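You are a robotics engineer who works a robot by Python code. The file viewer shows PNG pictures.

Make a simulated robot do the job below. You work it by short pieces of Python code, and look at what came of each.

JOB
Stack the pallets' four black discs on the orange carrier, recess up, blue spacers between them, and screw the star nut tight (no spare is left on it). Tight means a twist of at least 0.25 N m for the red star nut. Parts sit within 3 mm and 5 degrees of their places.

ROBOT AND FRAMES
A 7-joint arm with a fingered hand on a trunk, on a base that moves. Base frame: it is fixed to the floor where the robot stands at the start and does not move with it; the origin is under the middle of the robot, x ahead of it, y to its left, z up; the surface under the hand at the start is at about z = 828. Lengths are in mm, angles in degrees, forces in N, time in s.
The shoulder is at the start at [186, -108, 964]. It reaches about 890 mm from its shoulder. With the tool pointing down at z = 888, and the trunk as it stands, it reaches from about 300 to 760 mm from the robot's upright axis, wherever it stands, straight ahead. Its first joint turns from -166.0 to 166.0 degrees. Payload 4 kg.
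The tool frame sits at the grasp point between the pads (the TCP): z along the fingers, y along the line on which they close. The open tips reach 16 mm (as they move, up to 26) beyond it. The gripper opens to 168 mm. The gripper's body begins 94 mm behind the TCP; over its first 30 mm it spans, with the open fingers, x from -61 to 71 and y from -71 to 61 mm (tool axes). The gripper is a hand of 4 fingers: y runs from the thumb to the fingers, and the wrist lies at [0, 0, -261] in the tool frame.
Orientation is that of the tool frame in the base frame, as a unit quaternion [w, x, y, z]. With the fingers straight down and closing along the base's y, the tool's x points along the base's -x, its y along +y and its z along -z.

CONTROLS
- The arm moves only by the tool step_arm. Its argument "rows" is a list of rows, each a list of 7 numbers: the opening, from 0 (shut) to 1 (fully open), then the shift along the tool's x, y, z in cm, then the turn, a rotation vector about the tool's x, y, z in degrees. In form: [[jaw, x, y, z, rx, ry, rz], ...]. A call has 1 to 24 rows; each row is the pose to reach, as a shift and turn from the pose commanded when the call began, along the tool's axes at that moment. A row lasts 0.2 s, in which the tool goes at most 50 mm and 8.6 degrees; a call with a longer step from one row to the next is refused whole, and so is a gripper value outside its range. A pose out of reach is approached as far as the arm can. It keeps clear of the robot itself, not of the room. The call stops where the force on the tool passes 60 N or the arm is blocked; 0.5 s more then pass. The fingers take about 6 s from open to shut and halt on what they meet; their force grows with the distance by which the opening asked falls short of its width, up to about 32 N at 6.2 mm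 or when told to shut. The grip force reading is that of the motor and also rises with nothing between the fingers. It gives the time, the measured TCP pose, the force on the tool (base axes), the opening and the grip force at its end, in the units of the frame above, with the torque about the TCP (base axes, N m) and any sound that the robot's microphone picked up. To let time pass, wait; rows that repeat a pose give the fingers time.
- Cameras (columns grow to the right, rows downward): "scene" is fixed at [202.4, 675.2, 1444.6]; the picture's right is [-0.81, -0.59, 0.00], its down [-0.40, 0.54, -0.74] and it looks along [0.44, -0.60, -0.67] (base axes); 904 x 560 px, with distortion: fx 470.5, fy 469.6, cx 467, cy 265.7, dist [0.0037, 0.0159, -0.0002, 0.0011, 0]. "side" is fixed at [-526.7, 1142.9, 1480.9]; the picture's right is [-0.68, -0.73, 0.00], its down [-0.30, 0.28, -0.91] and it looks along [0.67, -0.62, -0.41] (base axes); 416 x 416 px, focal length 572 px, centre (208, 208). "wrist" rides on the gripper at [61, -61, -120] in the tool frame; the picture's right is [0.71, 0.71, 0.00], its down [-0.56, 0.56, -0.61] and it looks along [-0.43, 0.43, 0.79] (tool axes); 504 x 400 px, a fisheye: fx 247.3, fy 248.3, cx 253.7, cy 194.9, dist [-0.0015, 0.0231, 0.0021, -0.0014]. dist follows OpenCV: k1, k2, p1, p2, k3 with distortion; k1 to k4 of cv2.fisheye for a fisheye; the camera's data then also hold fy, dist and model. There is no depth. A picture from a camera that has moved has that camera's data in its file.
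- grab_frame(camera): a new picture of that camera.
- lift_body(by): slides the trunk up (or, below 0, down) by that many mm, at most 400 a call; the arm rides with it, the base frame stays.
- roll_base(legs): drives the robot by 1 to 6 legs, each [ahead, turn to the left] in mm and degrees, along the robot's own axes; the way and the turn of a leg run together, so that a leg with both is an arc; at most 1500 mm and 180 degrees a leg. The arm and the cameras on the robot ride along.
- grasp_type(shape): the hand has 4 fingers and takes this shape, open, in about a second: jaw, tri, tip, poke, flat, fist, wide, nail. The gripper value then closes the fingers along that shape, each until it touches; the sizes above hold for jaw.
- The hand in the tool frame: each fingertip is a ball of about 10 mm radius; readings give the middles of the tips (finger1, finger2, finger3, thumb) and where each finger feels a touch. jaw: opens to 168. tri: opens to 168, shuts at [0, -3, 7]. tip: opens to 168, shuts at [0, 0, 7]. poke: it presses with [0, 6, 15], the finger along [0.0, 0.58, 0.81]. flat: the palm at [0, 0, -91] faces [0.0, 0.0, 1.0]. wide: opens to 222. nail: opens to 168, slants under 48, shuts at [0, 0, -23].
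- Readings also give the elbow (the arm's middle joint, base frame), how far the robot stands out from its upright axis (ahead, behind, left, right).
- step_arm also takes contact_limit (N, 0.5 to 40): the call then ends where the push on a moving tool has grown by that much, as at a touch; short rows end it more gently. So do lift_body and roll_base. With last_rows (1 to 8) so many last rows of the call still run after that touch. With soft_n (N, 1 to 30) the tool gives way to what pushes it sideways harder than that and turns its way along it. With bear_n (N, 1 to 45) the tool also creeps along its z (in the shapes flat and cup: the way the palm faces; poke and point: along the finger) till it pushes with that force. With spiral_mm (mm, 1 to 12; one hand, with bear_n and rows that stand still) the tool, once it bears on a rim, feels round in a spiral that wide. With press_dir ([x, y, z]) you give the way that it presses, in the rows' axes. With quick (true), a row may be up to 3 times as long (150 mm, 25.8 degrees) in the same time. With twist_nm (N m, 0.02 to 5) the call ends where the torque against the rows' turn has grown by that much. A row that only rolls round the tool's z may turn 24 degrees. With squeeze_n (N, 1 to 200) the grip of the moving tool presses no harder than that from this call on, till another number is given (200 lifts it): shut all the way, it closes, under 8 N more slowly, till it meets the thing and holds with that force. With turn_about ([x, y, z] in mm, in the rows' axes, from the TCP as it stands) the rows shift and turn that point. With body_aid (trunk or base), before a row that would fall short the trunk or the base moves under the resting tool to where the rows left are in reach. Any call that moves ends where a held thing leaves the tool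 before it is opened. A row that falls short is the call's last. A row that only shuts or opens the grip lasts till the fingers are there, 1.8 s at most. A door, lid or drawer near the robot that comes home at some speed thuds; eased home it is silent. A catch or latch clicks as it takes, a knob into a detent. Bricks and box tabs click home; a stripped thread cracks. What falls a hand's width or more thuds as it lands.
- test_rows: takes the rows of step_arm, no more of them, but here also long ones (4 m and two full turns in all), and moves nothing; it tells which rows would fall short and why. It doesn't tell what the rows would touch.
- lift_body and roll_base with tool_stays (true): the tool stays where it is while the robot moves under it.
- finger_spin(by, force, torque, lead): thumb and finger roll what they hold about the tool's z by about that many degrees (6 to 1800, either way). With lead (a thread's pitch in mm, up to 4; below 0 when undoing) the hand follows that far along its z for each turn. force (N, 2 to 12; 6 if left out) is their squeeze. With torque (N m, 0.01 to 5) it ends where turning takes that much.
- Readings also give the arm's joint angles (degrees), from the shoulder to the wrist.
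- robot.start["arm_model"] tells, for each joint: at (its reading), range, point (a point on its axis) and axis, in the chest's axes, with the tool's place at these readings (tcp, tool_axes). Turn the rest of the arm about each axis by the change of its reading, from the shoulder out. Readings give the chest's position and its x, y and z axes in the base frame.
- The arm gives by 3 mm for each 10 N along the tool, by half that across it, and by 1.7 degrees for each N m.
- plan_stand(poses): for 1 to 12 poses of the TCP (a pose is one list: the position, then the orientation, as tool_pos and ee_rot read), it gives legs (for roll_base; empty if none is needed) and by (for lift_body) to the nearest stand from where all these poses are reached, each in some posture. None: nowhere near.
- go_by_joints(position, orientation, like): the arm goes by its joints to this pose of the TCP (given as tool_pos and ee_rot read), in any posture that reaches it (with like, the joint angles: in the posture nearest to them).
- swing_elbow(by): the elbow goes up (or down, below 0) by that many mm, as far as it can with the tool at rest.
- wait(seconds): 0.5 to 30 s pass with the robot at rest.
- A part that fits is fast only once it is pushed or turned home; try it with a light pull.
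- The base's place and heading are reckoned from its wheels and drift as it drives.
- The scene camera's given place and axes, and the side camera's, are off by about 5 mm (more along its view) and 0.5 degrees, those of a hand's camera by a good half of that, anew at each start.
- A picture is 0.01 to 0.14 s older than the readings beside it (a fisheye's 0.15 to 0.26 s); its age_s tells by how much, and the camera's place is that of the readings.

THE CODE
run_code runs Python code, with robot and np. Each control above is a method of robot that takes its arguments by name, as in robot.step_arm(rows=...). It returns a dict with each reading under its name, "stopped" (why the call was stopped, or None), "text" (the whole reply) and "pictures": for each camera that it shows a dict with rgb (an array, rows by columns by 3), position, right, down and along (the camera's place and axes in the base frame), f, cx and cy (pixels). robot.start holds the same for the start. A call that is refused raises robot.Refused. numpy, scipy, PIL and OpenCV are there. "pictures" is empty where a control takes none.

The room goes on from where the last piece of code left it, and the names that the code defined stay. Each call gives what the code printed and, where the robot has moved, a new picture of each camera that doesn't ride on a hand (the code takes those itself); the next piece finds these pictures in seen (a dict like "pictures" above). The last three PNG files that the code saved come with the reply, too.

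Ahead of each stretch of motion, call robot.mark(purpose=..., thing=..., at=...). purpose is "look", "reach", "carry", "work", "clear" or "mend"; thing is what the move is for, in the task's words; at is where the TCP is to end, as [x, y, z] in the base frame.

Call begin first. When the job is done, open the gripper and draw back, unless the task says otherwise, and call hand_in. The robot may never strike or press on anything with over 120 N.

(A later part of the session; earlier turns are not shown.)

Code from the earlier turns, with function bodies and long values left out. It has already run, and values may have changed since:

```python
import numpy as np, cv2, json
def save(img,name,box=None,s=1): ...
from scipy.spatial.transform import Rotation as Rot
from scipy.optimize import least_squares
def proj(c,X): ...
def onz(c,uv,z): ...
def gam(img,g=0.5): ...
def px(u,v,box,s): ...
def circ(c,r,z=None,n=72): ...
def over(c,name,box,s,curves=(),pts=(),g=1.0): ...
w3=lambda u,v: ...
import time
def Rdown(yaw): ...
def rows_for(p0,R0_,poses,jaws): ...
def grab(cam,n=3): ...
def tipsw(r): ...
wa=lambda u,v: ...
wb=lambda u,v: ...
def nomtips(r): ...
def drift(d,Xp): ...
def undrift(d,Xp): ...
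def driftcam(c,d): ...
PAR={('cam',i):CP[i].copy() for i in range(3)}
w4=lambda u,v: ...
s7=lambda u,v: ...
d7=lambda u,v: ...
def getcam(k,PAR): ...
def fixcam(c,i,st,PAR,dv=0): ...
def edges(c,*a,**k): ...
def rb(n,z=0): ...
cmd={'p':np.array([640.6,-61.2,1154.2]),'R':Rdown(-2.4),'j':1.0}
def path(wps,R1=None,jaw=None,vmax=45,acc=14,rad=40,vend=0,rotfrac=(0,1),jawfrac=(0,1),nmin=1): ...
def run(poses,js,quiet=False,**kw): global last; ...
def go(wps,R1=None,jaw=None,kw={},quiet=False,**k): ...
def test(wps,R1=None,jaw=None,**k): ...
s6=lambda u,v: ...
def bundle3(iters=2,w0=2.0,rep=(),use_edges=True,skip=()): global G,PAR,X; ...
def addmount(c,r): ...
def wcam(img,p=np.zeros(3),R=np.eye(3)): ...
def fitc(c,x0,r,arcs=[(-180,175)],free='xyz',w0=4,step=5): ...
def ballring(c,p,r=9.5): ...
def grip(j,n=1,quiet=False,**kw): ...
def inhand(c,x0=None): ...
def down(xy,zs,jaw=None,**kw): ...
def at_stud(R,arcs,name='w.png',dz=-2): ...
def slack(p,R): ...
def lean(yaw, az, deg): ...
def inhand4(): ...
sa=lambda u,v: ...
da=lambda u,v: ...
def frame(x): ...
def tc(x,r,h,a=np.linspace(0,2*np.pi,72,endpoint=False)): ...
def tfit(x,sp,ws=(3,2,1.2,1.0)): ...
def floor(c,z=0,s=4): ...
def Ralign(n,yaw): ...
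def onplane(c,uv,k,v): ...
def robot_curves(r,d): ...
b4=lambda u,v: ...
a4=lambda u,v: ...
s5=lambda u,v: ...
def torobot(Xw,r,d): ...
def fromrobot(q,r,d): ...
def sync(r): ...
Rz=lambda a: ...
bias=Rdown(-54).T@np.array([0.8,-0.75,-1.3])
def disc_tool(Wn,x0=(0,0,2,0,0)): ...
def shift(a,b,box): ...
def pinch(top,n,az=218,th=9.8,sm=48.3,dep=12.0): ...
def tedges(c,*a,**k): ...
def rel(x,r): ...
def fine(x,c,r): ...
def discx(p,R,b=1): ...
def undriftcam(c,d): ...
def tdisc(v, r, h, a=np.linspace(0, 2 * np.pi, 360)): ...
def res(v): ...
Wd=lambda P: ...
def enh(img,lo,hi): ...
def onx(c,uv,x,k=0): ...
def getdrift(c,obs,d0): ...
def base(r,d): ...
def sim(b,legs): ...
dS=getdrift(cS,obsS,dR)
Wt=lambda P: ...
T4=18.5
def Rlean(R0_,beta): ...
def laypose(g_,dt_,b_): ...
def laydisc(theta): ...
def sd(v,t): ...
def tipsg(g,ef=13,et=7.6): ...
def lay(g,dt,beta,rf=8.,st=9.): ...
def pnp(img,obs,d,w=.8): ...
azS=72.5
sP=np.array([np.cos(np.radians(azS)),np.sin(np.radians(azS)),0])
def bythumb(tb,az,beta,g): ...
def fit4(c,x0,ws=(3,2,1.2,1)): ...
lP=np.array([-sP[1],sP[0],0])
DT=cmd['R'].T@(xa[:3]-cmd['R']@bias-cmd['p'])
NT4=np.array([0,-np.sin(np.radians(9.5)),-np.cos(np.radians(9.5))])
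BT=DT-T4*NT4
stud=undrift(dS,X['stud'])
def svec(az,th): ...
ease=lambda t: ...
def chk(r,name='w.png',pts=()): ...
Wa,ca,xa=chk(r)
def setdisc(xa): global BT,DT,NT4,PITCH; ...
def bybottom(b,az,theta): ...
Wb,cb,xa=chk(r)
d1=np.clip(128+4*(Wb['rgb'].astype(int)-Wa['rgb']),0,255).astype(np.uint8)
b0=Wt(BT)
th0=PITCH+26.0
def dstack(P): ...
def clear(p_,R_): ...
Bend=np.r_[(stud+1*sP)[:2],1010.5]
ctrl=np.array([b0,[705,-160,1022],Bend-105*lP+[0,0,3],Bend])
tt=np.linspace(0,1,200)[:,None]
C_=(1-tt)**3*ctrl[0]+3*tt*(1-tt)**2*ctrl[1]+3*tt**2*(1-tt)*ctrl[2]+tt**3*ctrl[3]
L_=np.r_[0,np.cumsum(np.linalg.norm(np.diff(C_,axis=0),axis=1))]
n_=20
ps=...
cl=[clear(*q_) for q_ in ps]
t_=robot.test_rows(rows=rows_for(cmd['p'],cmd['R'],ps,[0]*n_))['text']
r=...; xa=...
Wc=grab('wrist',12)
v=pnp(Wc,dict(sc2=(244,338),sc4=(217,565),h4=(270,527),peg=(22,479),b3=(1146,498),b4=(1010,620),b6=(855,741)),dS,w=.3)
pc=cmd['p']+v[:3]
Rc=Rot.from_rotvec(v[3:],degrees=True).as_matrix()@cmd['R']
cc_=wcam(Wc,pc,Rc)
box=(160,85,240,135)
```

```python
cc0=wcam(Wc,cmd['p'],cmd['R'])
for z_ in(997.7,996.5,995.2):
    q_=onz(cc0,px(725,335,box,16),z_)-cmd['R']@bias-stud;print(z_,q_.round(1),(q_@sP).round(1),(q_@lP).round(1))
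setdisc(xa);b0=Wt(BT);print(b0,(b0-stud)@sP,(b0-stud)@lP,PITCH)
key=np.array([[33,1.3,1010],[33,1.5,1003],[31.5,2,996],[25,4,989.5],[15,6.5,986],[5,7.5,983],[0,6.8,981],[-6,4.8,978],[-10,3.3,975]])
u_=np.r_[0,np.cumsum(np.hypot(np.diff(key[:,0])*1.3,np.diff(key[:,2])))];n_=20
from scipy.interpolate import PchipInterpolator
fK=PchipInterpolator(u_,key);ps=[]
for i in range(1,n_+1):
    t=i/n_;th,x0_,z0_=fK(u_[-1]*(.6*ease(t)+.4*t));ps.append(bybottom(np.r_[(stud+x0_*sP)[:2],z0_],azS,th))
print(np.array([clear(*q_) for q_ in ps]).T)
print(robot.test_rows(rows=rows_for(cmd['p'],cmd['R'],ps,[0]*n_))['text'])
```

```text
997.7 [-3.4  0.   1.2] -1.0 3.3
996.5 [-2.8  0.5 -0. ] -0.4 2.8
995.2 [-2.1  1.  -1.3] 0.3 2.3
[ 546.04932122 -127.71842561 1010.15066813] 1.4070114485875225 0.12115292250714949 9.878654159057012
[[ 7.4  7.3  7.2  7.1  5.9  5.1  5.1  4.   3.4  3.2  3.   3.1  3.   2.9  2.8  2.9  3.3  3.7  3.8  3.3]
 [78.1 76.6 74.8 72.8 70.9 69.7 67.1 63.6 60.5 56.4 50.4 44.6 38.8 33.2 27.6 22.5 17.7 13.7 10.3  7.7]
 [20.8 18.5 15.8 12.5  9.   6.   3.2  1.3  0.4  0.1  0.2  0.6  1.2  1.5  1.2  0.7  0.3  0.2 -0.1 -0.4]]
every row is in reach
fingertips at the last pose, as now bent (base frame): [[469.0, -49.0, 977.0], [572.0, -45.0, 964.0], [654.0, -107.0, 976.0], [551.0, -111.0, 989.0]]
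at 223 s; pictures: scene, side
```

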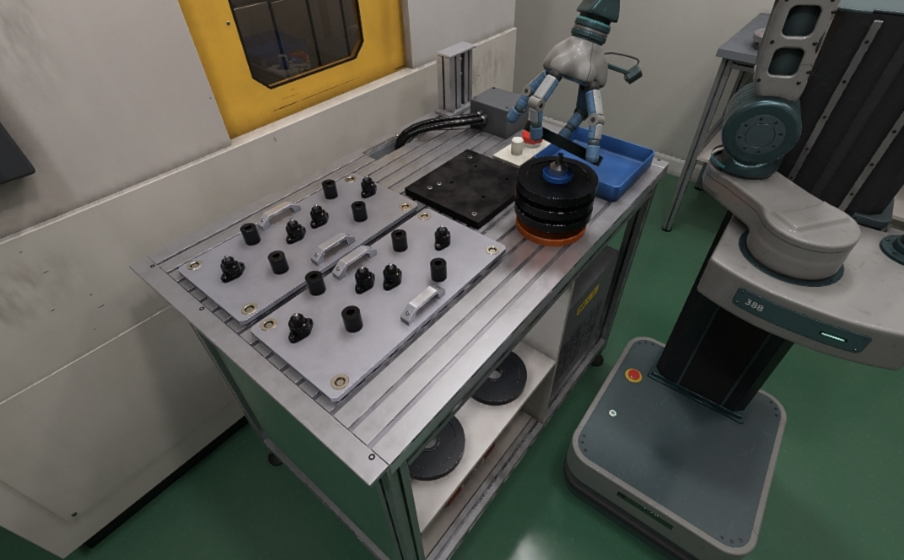

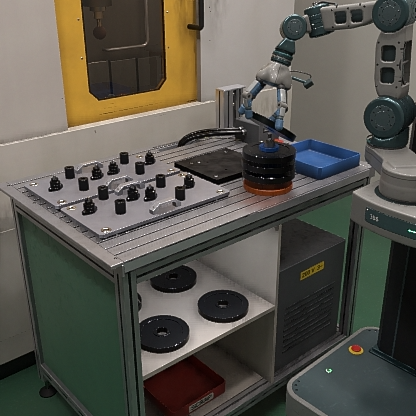

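```python
key[2:,1]+=[.7,1.3,1.3,1.2,1.2,1.2,1.2];fK=PchipInterpolator(u_,key);ps=[];THS=[]
for i in range(1,n_+1):
    t=i/n_;th,x0_,z0_=fK(u_[-1]*(.6*ease(t)+.4*t));THS.append(th);ps.append(bybottom(np.r_[(stud+x0_*sP+1.6*min(1,i/4)*lP)[:2],z0_],azS,th))
robot.mark(purpose="carry",thing="black disc 4",at=[float(v) for v in ps[-1][0]])
r=run(ps,[0]*n_,contact_limit=7);psD=ps
if r['stopped']: sync(r)
time.sleep(.6)
Wd_,cd_,xa=chk(r,pts=[stud])
Sd=grab('scene',6);cSd=undriftcam(fixcam(Sd,0,None,PAR),dS);x_=discx(cmd['p'],cmd['R'],0)
over(cSd,'s.png',(480,110,620,240),9,[tc(x_,80,0),tc(x_,80,T4)],[stud],g=.5)
```

```text
t: 228.0
tool_pos: [562.5, -73.6, 982.9]
ee_rot: [-0.027, 0.148, 0.974, -0.172]
force: [1.1, 0.2, -7.9]
moment: [0.41, -0.12, 0.04]
finger_gap: 61.2
grasp_force: 31.7
fingertips: [[96.4, -0.2, 5.0], [-0.6, 37.4, 6.3], [-96.9, 0.0, 5.8], [0.1, -36.4, 4.8]]
touch: [-, [0.5, 32.4, 7.2], -, [0.0, -30.7, 4.4]]
joint angles: [98.1, -53.8, 17.1, 100.7, 44.0, 76.0, -71.3]
elbow: [369.1, -124.4, 1318.3]
joints allow a turn about the tool's z of: [270.0, -100.0]
chest position: [122.2, -228.1, 1078.5]
   cmd [560.9 -75.1 982. ] err [1.6 1.5 0.9] [-0.13  0.14  0.2 ] F [1.1, 0.2, -7.9]
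[ 547.  -122.   991.8] normal [0.027 0.147 0.989] tilt 8.6 az 79.6 136 0.21
[ 547.1 -122.2  992. ] normal [0.029 0.141 0.99 ] tilt 8.3 az 78.3 67 0.19
  (s, side, depth) finger [85.2 -0.7 17.3] thumb [13.2 -0.1  1.3] touch [array([80.2,  0.4, 17.2]), array([18.8, -0.2,  2.1])] pitch 11.4 roll 1.1 centre in tool [  0.1 -49.6   6.1]
  (s, side, depth) finger [85.3 -0.6 17.9] thumb [13.3  0.1  1.5] touch [array([80.2,  0.5, 17.7]), array([19. , -0. ,  2.3])] pitch 11.6 roll 0.8 centre in tool [  0.  -49.8   6. ]
at 228 s; pictures: scene, side, w.png, s.png
```

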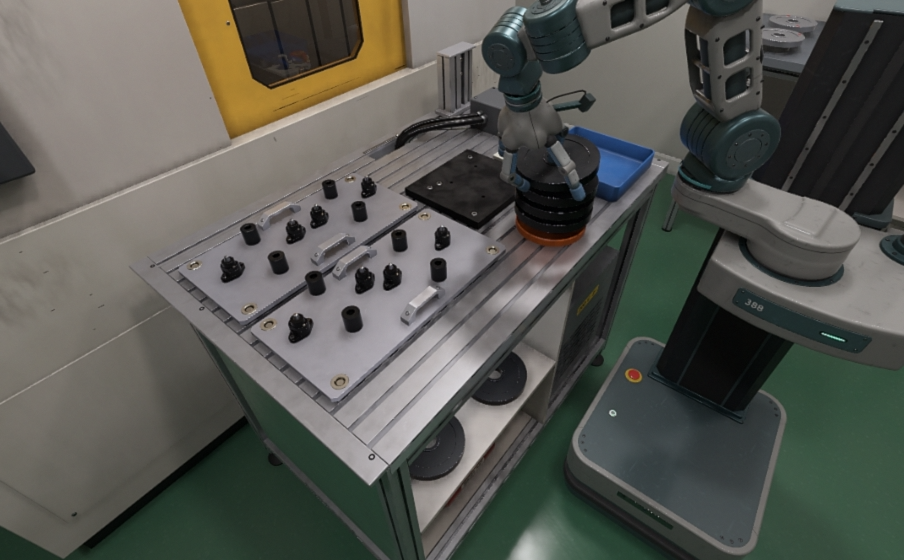

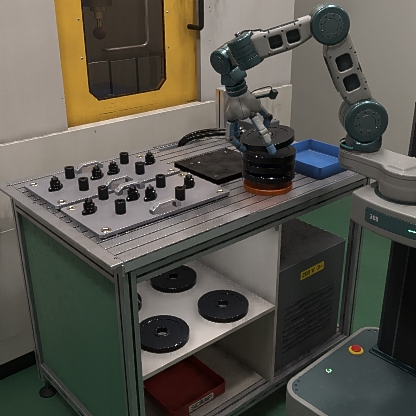

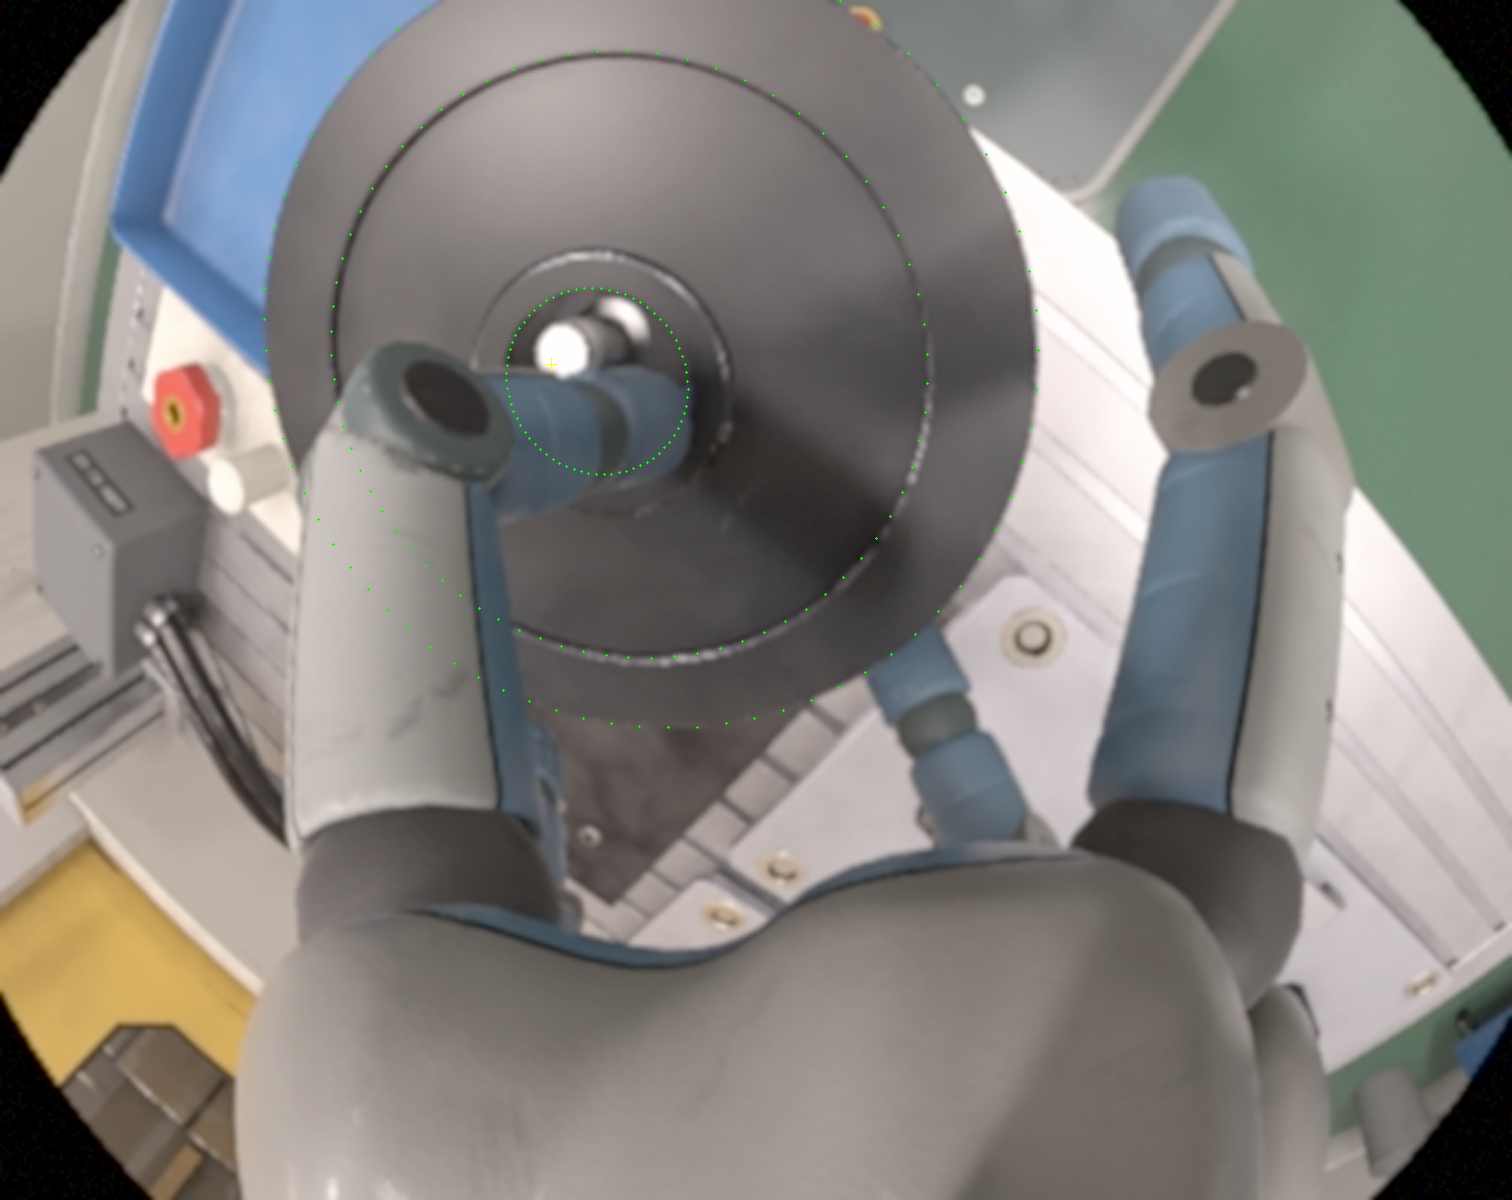

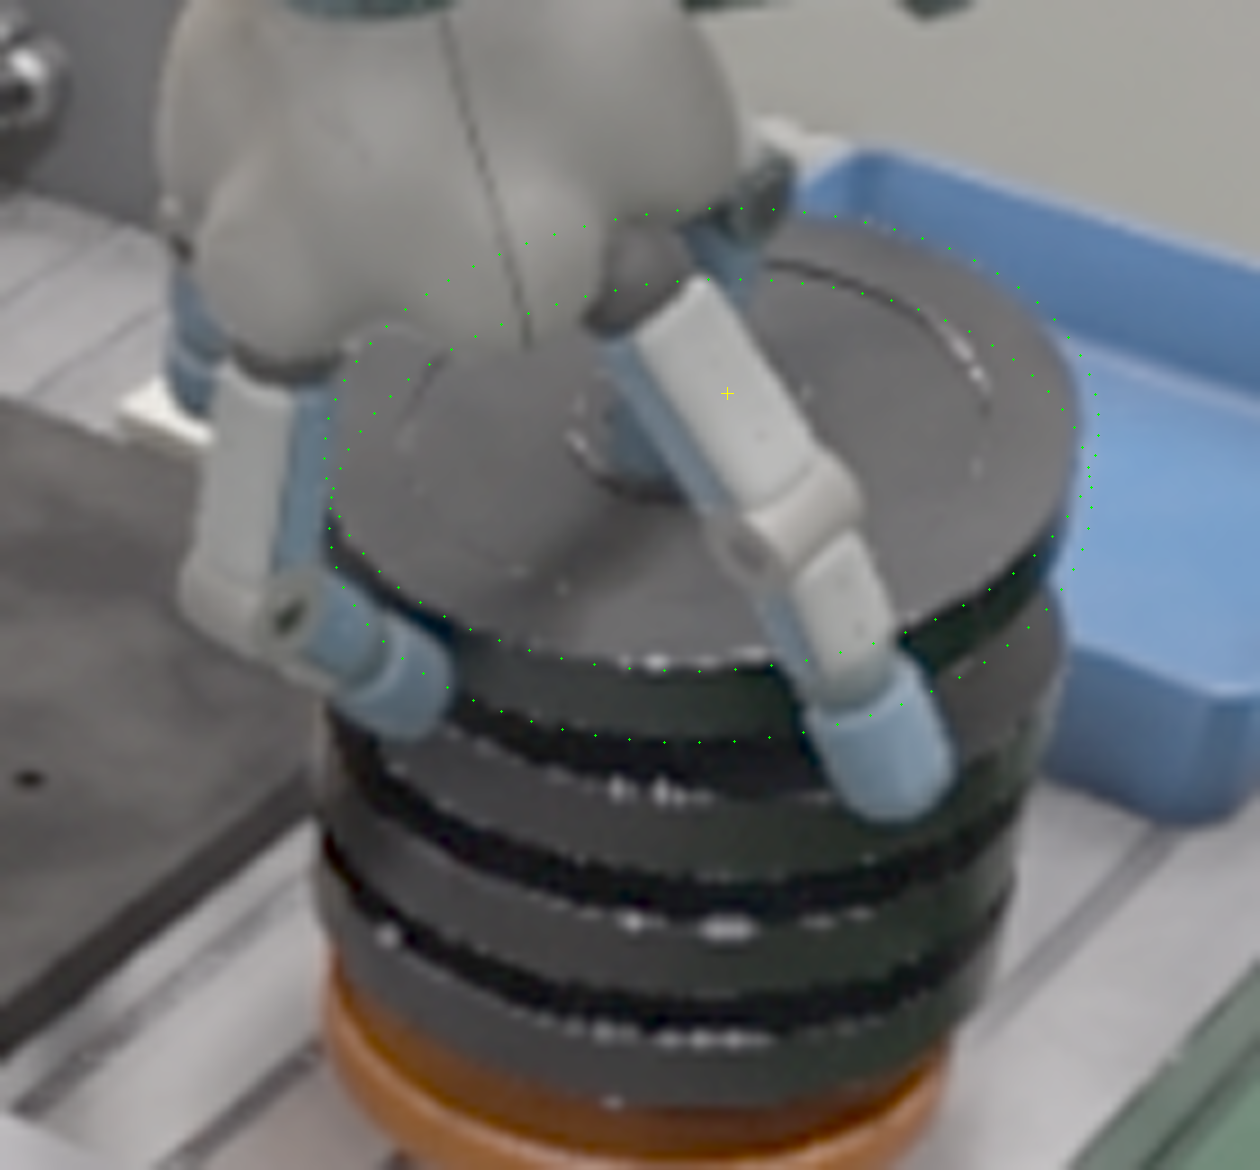

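```python
p0=cmd['p'].copy();Rr=cmd['R'].copy()
seq=[(-1,-1.2,0),(-1.5,-2.5,0),(-1,-3,62),(1,-3,68),(2.5,-2,72),(3,2,74),(3,8,74),(3,14,74)]
ps=[(p0+a*sP+[0,0,b],Rr) for a,b,g_ in seq]
robot.mark(purpose="clear",thing="black disc 4",at=[float(v) for v in ps[-1][0]])
r=run(ps,[g_/168 for a,b,g_ in seq])
time.sleep(.6)
We=grab('wrist',5);ce_=wcam(We,cmd['p'],cmd['R'])
xs=np.r_[stud[:2],979,0,0]
over(ce_,'w.png',(0,0,504,400),3,[tc(xs,80,0),tc(xs,17.9,0)],[stud],g=.6)
Se=grab('scene',6);cSe=undriftcam(fixcam(Se,0,None,PAR),dS)
over(cSe,'s.png',(480,110,620,250),8,[tc(xs,80,0),tc(xs,80,T4)],[stud],g=.5)
```

```text
t: 230.1
tool_pos: [562.2, -71.3, 992.7]
ee_rot: [-0.027, 0.147, 0.974, -0.171]
force: [2.8, 2.9, 0.6]
moment: [-0.06, 0.04, 0.06]
finger_gap: 76.7
grasp_force: 0.1
fingertips: [[124.3, 0.2, -11.8], [1.1, 45.7, 5.9], [-123.3, 0.1, -11.2], [0.6, -48.5, 6.9]]
touch: [-, -, -, [0.8, -52.9, 14.1]]
joint angles: [95.7, -52.0, 16.6, 99.2, 49.2, 77.4, -76.2]
elbow: [364.8, -117.7, 1319.2]
joints allow a turn about the tool's z of: [270.0, -90.0]
chest position: [121.3, -227.4, 1079.7]
   cmd [561.8 -72.2 996. ] err [ 0.4  0.9 -3.3] [-0.01  0.14  0.31] F [2.8, 2.9, 0.6]
at 230 s; pictures: scene, side, w.png, s.png
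```

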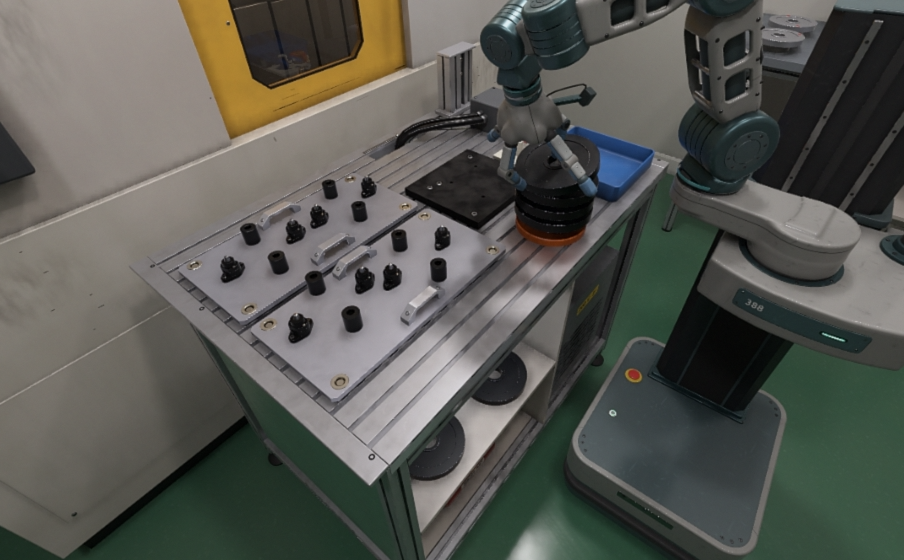

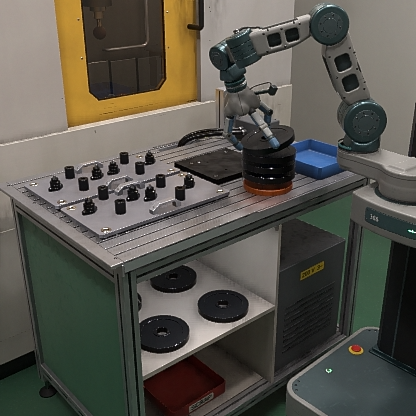

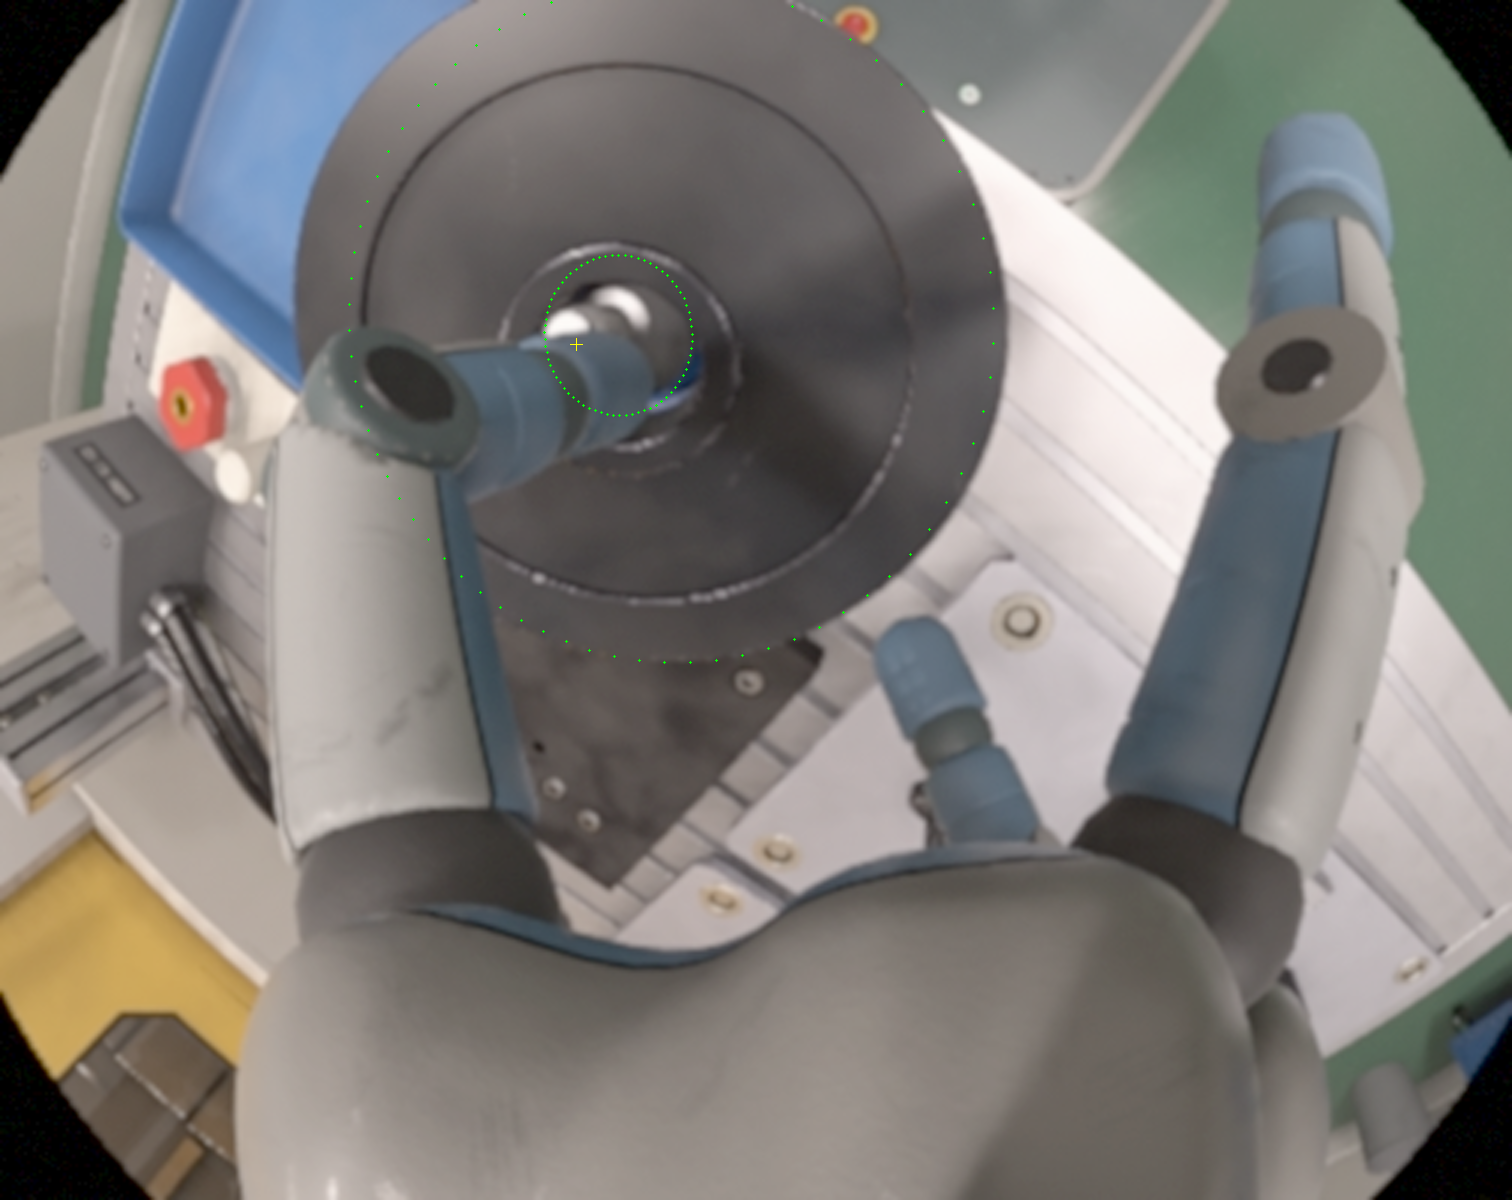

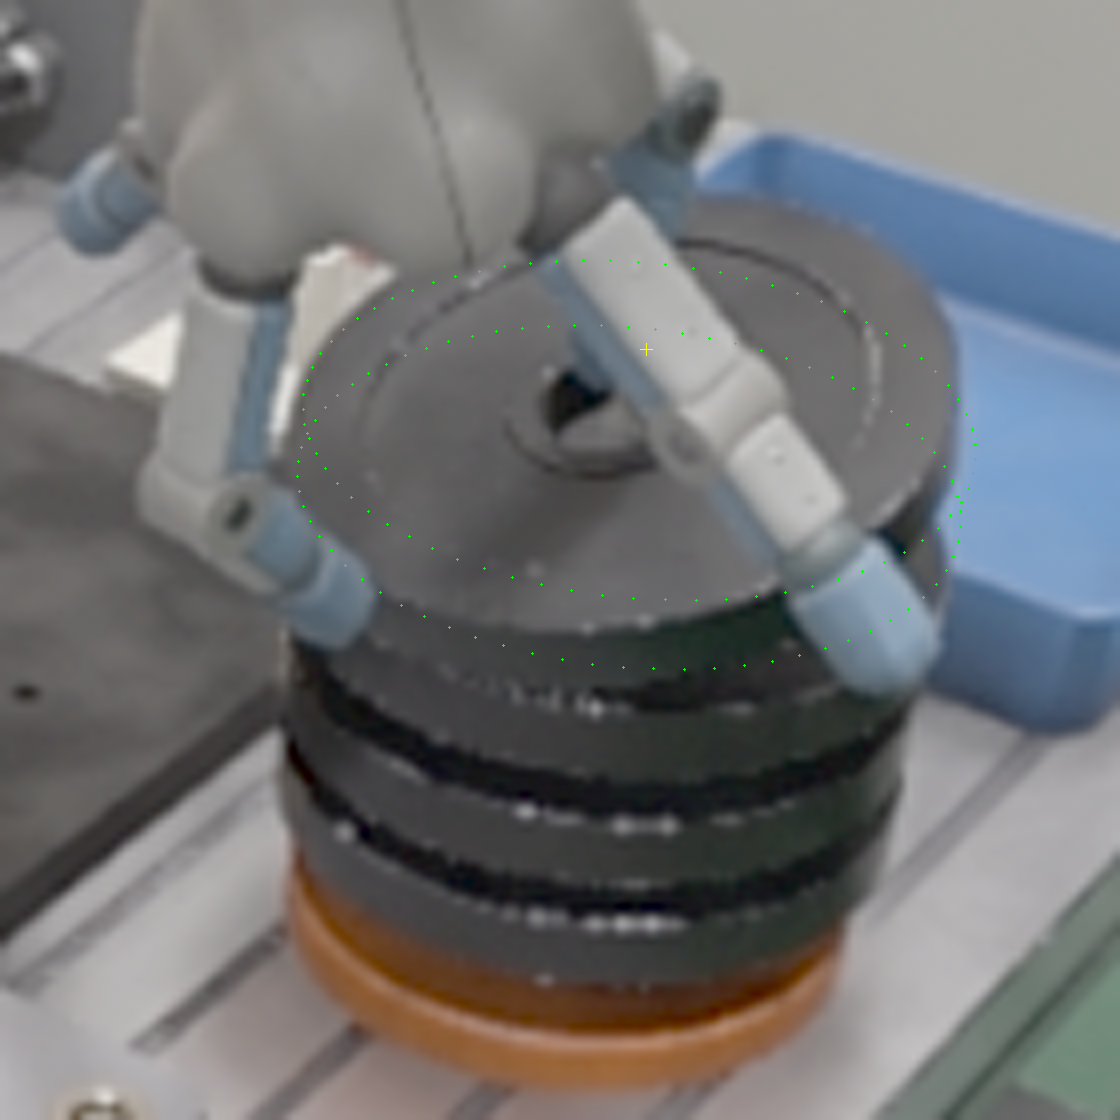

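```python
We=grab('wrist',8)
v=pnp(We,dict(b1=(1022,622),b7=(777,852),b2=(720,899),sc1=(749,682),sc3=(589,820),sc5=(554,788),b3=(1410,970),peg=(233,476),nut=(181,405)),dS,w=.3)
pe_=cmd['p']+v[:3];Re_=Rot.from_rotvec(v[3:],degrees=True).as_matrix()@cmd['R'];ce_=wcam(We,pe_,Re_)
rimE=[w3(*p) for p in [(296,270),(330,140),(400,55),(900,70),(985,200),(1008,320),(975,470),(890,578),(760,652),(640,660),(520,618)]]
ringE=[w3(*p) for p in [(365,300),(390,190),(480,100),(625,64),(780,110),(880,215),(912,340),(897,440),(810,553),(670,601),(540,578)]]
def resE(x):
    o=[]
    for pts_,r_ in((rimE,80),(ringE,60.4)):
        U=proj(ce_,tc(x,r_,0,np.linspace(0,2*np.pi,4000)));o+=[np.linalg.norm(U-p,axis=1).min() for p in pts_]
    return np.array(o)
xe=least_squares(resE,np.r_[stud[:2]+9*sP[:2],990,.09,.3],x_scale=[1,1,1,.01,.01]).x
xe,_=fit4(ce_,xe);ne=frame(xe)[2];Be=xe[:3]-T4*ne
loc=lambda P:np.round([(P-stud)@sP,(P-stud)@lP,P[2]],1)
Bc=tc(xe,80,T4);Bb=tc(xe,17.5,T4);Tt=tc(xe,80,0)
print('bottom centre',loc(Be),'low rim',loc(Bc[Bc[:,2].argmin()]),'top of it',loc(Tt[Tt[:,2].argmin()]),'high bore edge',loc(Bb[Bb[:,2].argmax()]))
print('tips',[loc(pe_+Re_@np.array(t)) for t in r['fingertips']],'touch',loc(pe_+Re_@np.array(r['touch'][3])))
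over(ce_,'w.png',(80,0,350,230),5,[tc(xe,80,0),tc(xe,17.9,0),circ(stud,5.3,n=16)],g=.6)
De=grab('side',10);save(gam(De['rgb'],.5),'d.png',(215,100,315,200),11)
```

```text
pnp [ 0.99  0.11 -2.9   0.14  0.    0.57] [ 0.2  0.1  0.   0.1  0.5  0.2  0.1 -0.4 -0.4 -0.1 -0.6 -0.4 -0.1  0.1 -0.2  0.6  0.3 -0.   0.   0.   0.2]
[ 549.7 -123.3  986.1] normal [0.112 0.232 0.966] tilt 14.9 az 64.1 139 0.21
[ 549.8 -123.   986. ] normal [0.106 0.236 0.966] tilt 15.0 az 65.9 73 0.1
bottom centre [  2.   -1.3 968.2] low rim [ 78.7 -10.3 947.6] top of it [ 83.5 -11.  965.4] high bore edge [-14.8   0.7 972.7]
tips [array([  62.4,  125.2, 1004.2]), array([100.5,   2.4, 972.1]), array([  64.6, -122.3, 1003.5]), array([  11.5,    1. , 1003. ])] touch [  4.9   1.2 997.7]
at 230 s; pictures: w.png, d.png
```

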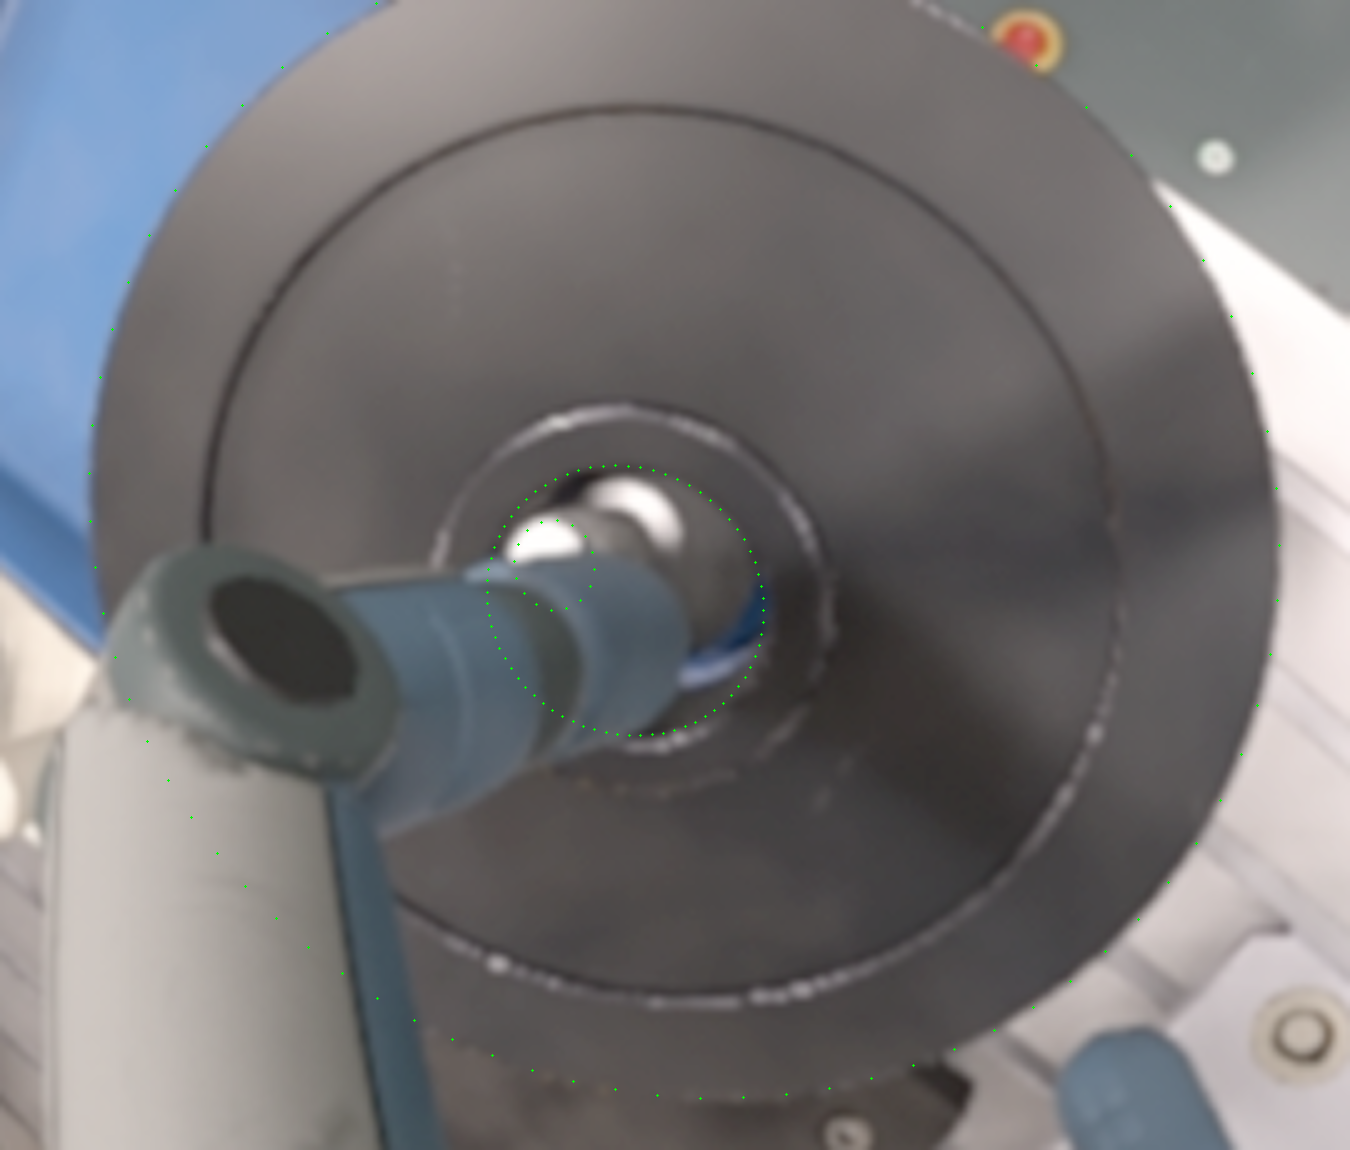

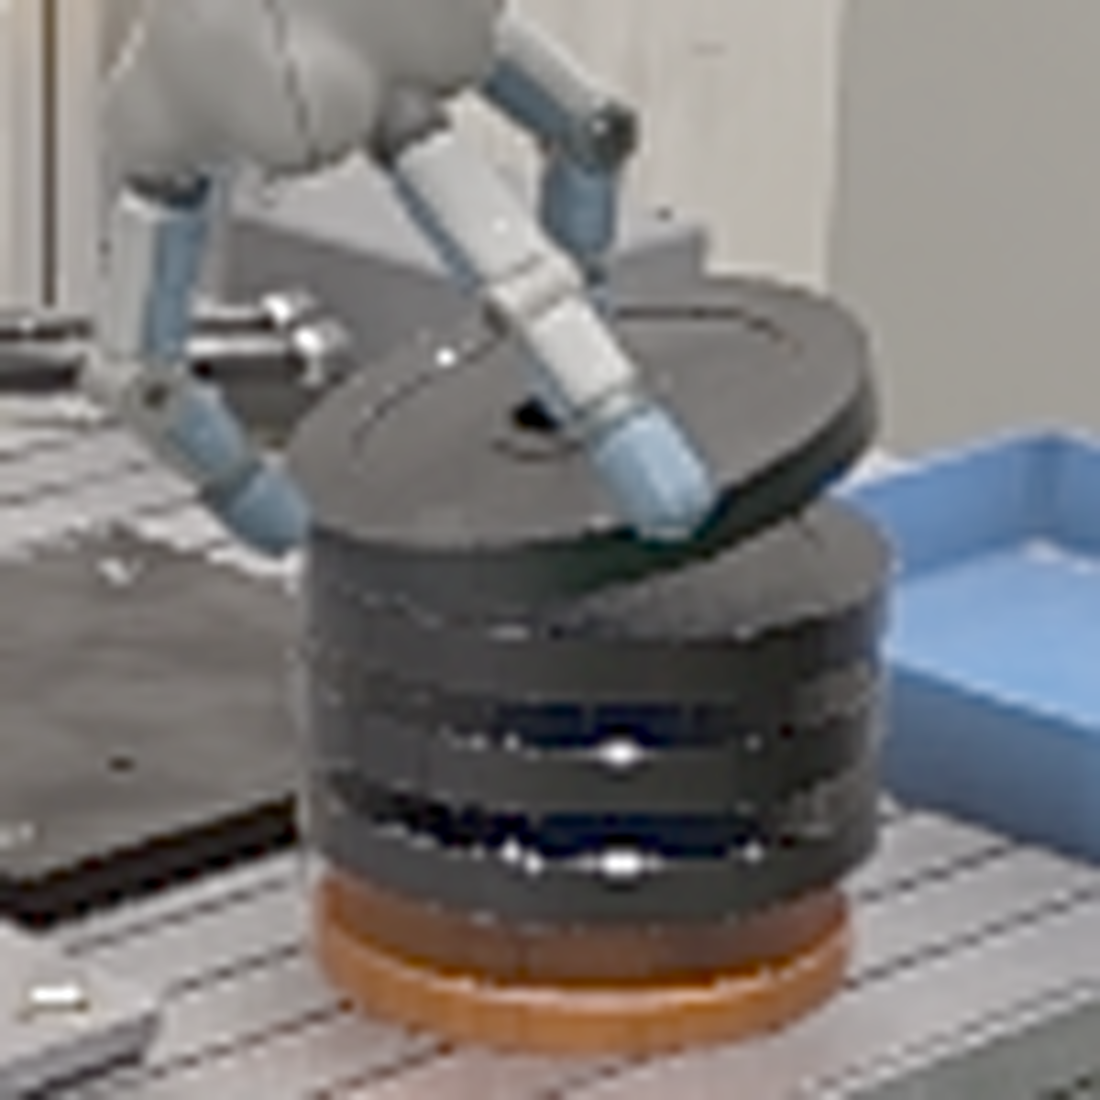

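```python
pa=np.r_[(stud-5*sP)[:2],1029];Rv=Rdown(66-90);p0=cmd['p'].copy()
kw=dict(vmax=16,acc=7,rad=25,rotfrac=(.12,1),jawfrac=(.4,1))
ps,js=path([p0+2*sP+[0,0,36],pa],Rv,84/168,**kw)
def cl2(p_,R_,j):
    g_=j*168;tp=np.array([[0,-10-g_/2,7],[0,10+g_/2,7],[124,0,-12],[-124,0,-12]])@R_.T+p_
    q=tp-xe[:3]-[0,0,1.3];h=q@ne;rr=np.linalg.norm(q-h[:,None]*ne,axis=1)-80
    return np.r_[np.where(rr>0,np.hypot(rr,np.maximum(h,0)),h)[:2]-11,dstack(tp)[:2]-11].round(0)
print(np.array([cl2(*q_,j) for q_,j in zip(ps,js)]).T)
robot.mark(purpose="work",thing="black disc 4",at=[float(pa[0]),float(pa[1]),997.])
r=run(ps,js,quiet=True)
zs=[1025,1021,1017,1013,1009,1005,1001,998,996,994]
r=run([(np.r_[(pa-min(4,.8*i)*sP)[:2],z],Rv) for i,z in enumerate(zs)],[84/168]*len(zs),contact_limit=9)
time.sleep(.6)
Wf=grab('wrist',5);cf_=wcam(Wf,cmd['p'],cmd['R'])
over(cf_,'w.png',(0,0,504,400),3,[tc(xs,80,0),tc(xs,17.9,0)],[stud],g=.6)
Sf=grab('scene',6);cSf=undriftcam(fixcam(Sf,0,None,PAR),dS)
over(cSf,'s.png',(480,110,620,250),8,[tc(xs,80,0),tc(xs,80,T4)],[stud],g=.5)
```

```text
[[12. 21. 30. 30. 23. 16. 10.  6.]
 [ 9. 20. 32. 36. 34. 32. 31. 33.]
 [ 3. 11. 22. 25. 26. 34. 42. 45.]
 [25. 37. 51. 55. 57. 46. 38. 37.]]
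   cmd [ 544.2 -133.9 1029. ] err [ 1.4  1.7 -0.1] [-0.04  0.36  0.23] F [0.2, -0.6, -0.4]
t: 235.1
tool_pos: [542.5, -137.9, 995.1]
ee_rot: [-0.002, 0.205, 0.979, -0.003]
force: [-0.5, -0.4, 7.1]
moment: [-0.19, 0.13, 0.01]
finger_gap: 83.3
grasp_force: 0.1
fingertips: [[124.3, 0.2, -11.8], [0.6, 50.2, 6.9], [-123.6, 0.2, -12.0], [0.5, -50.8, 6.4]]
touch: [-, [-1.8, 53.7, 18.7], -, [-1.5, -54.6, 15.8]]
joint angles: [119.4, -55.5, -1.7, 116.0, 0.4, 66.1, -43.3]
elbow: [289.5, -246.2, 1340.8]
joints allow a turn about the tool's z of: [230.0, -60.0]
chest position: [121.9, -229.0, 1077.9]
   cmd [ 543.  -137.7  994. ] err [-0.5 -0.2  1.1] [-0.29  0.3   0.35] F [-0.5, -0.4, 7.1]
at 235 s; pictures: scene, side, w.png, s.png
```

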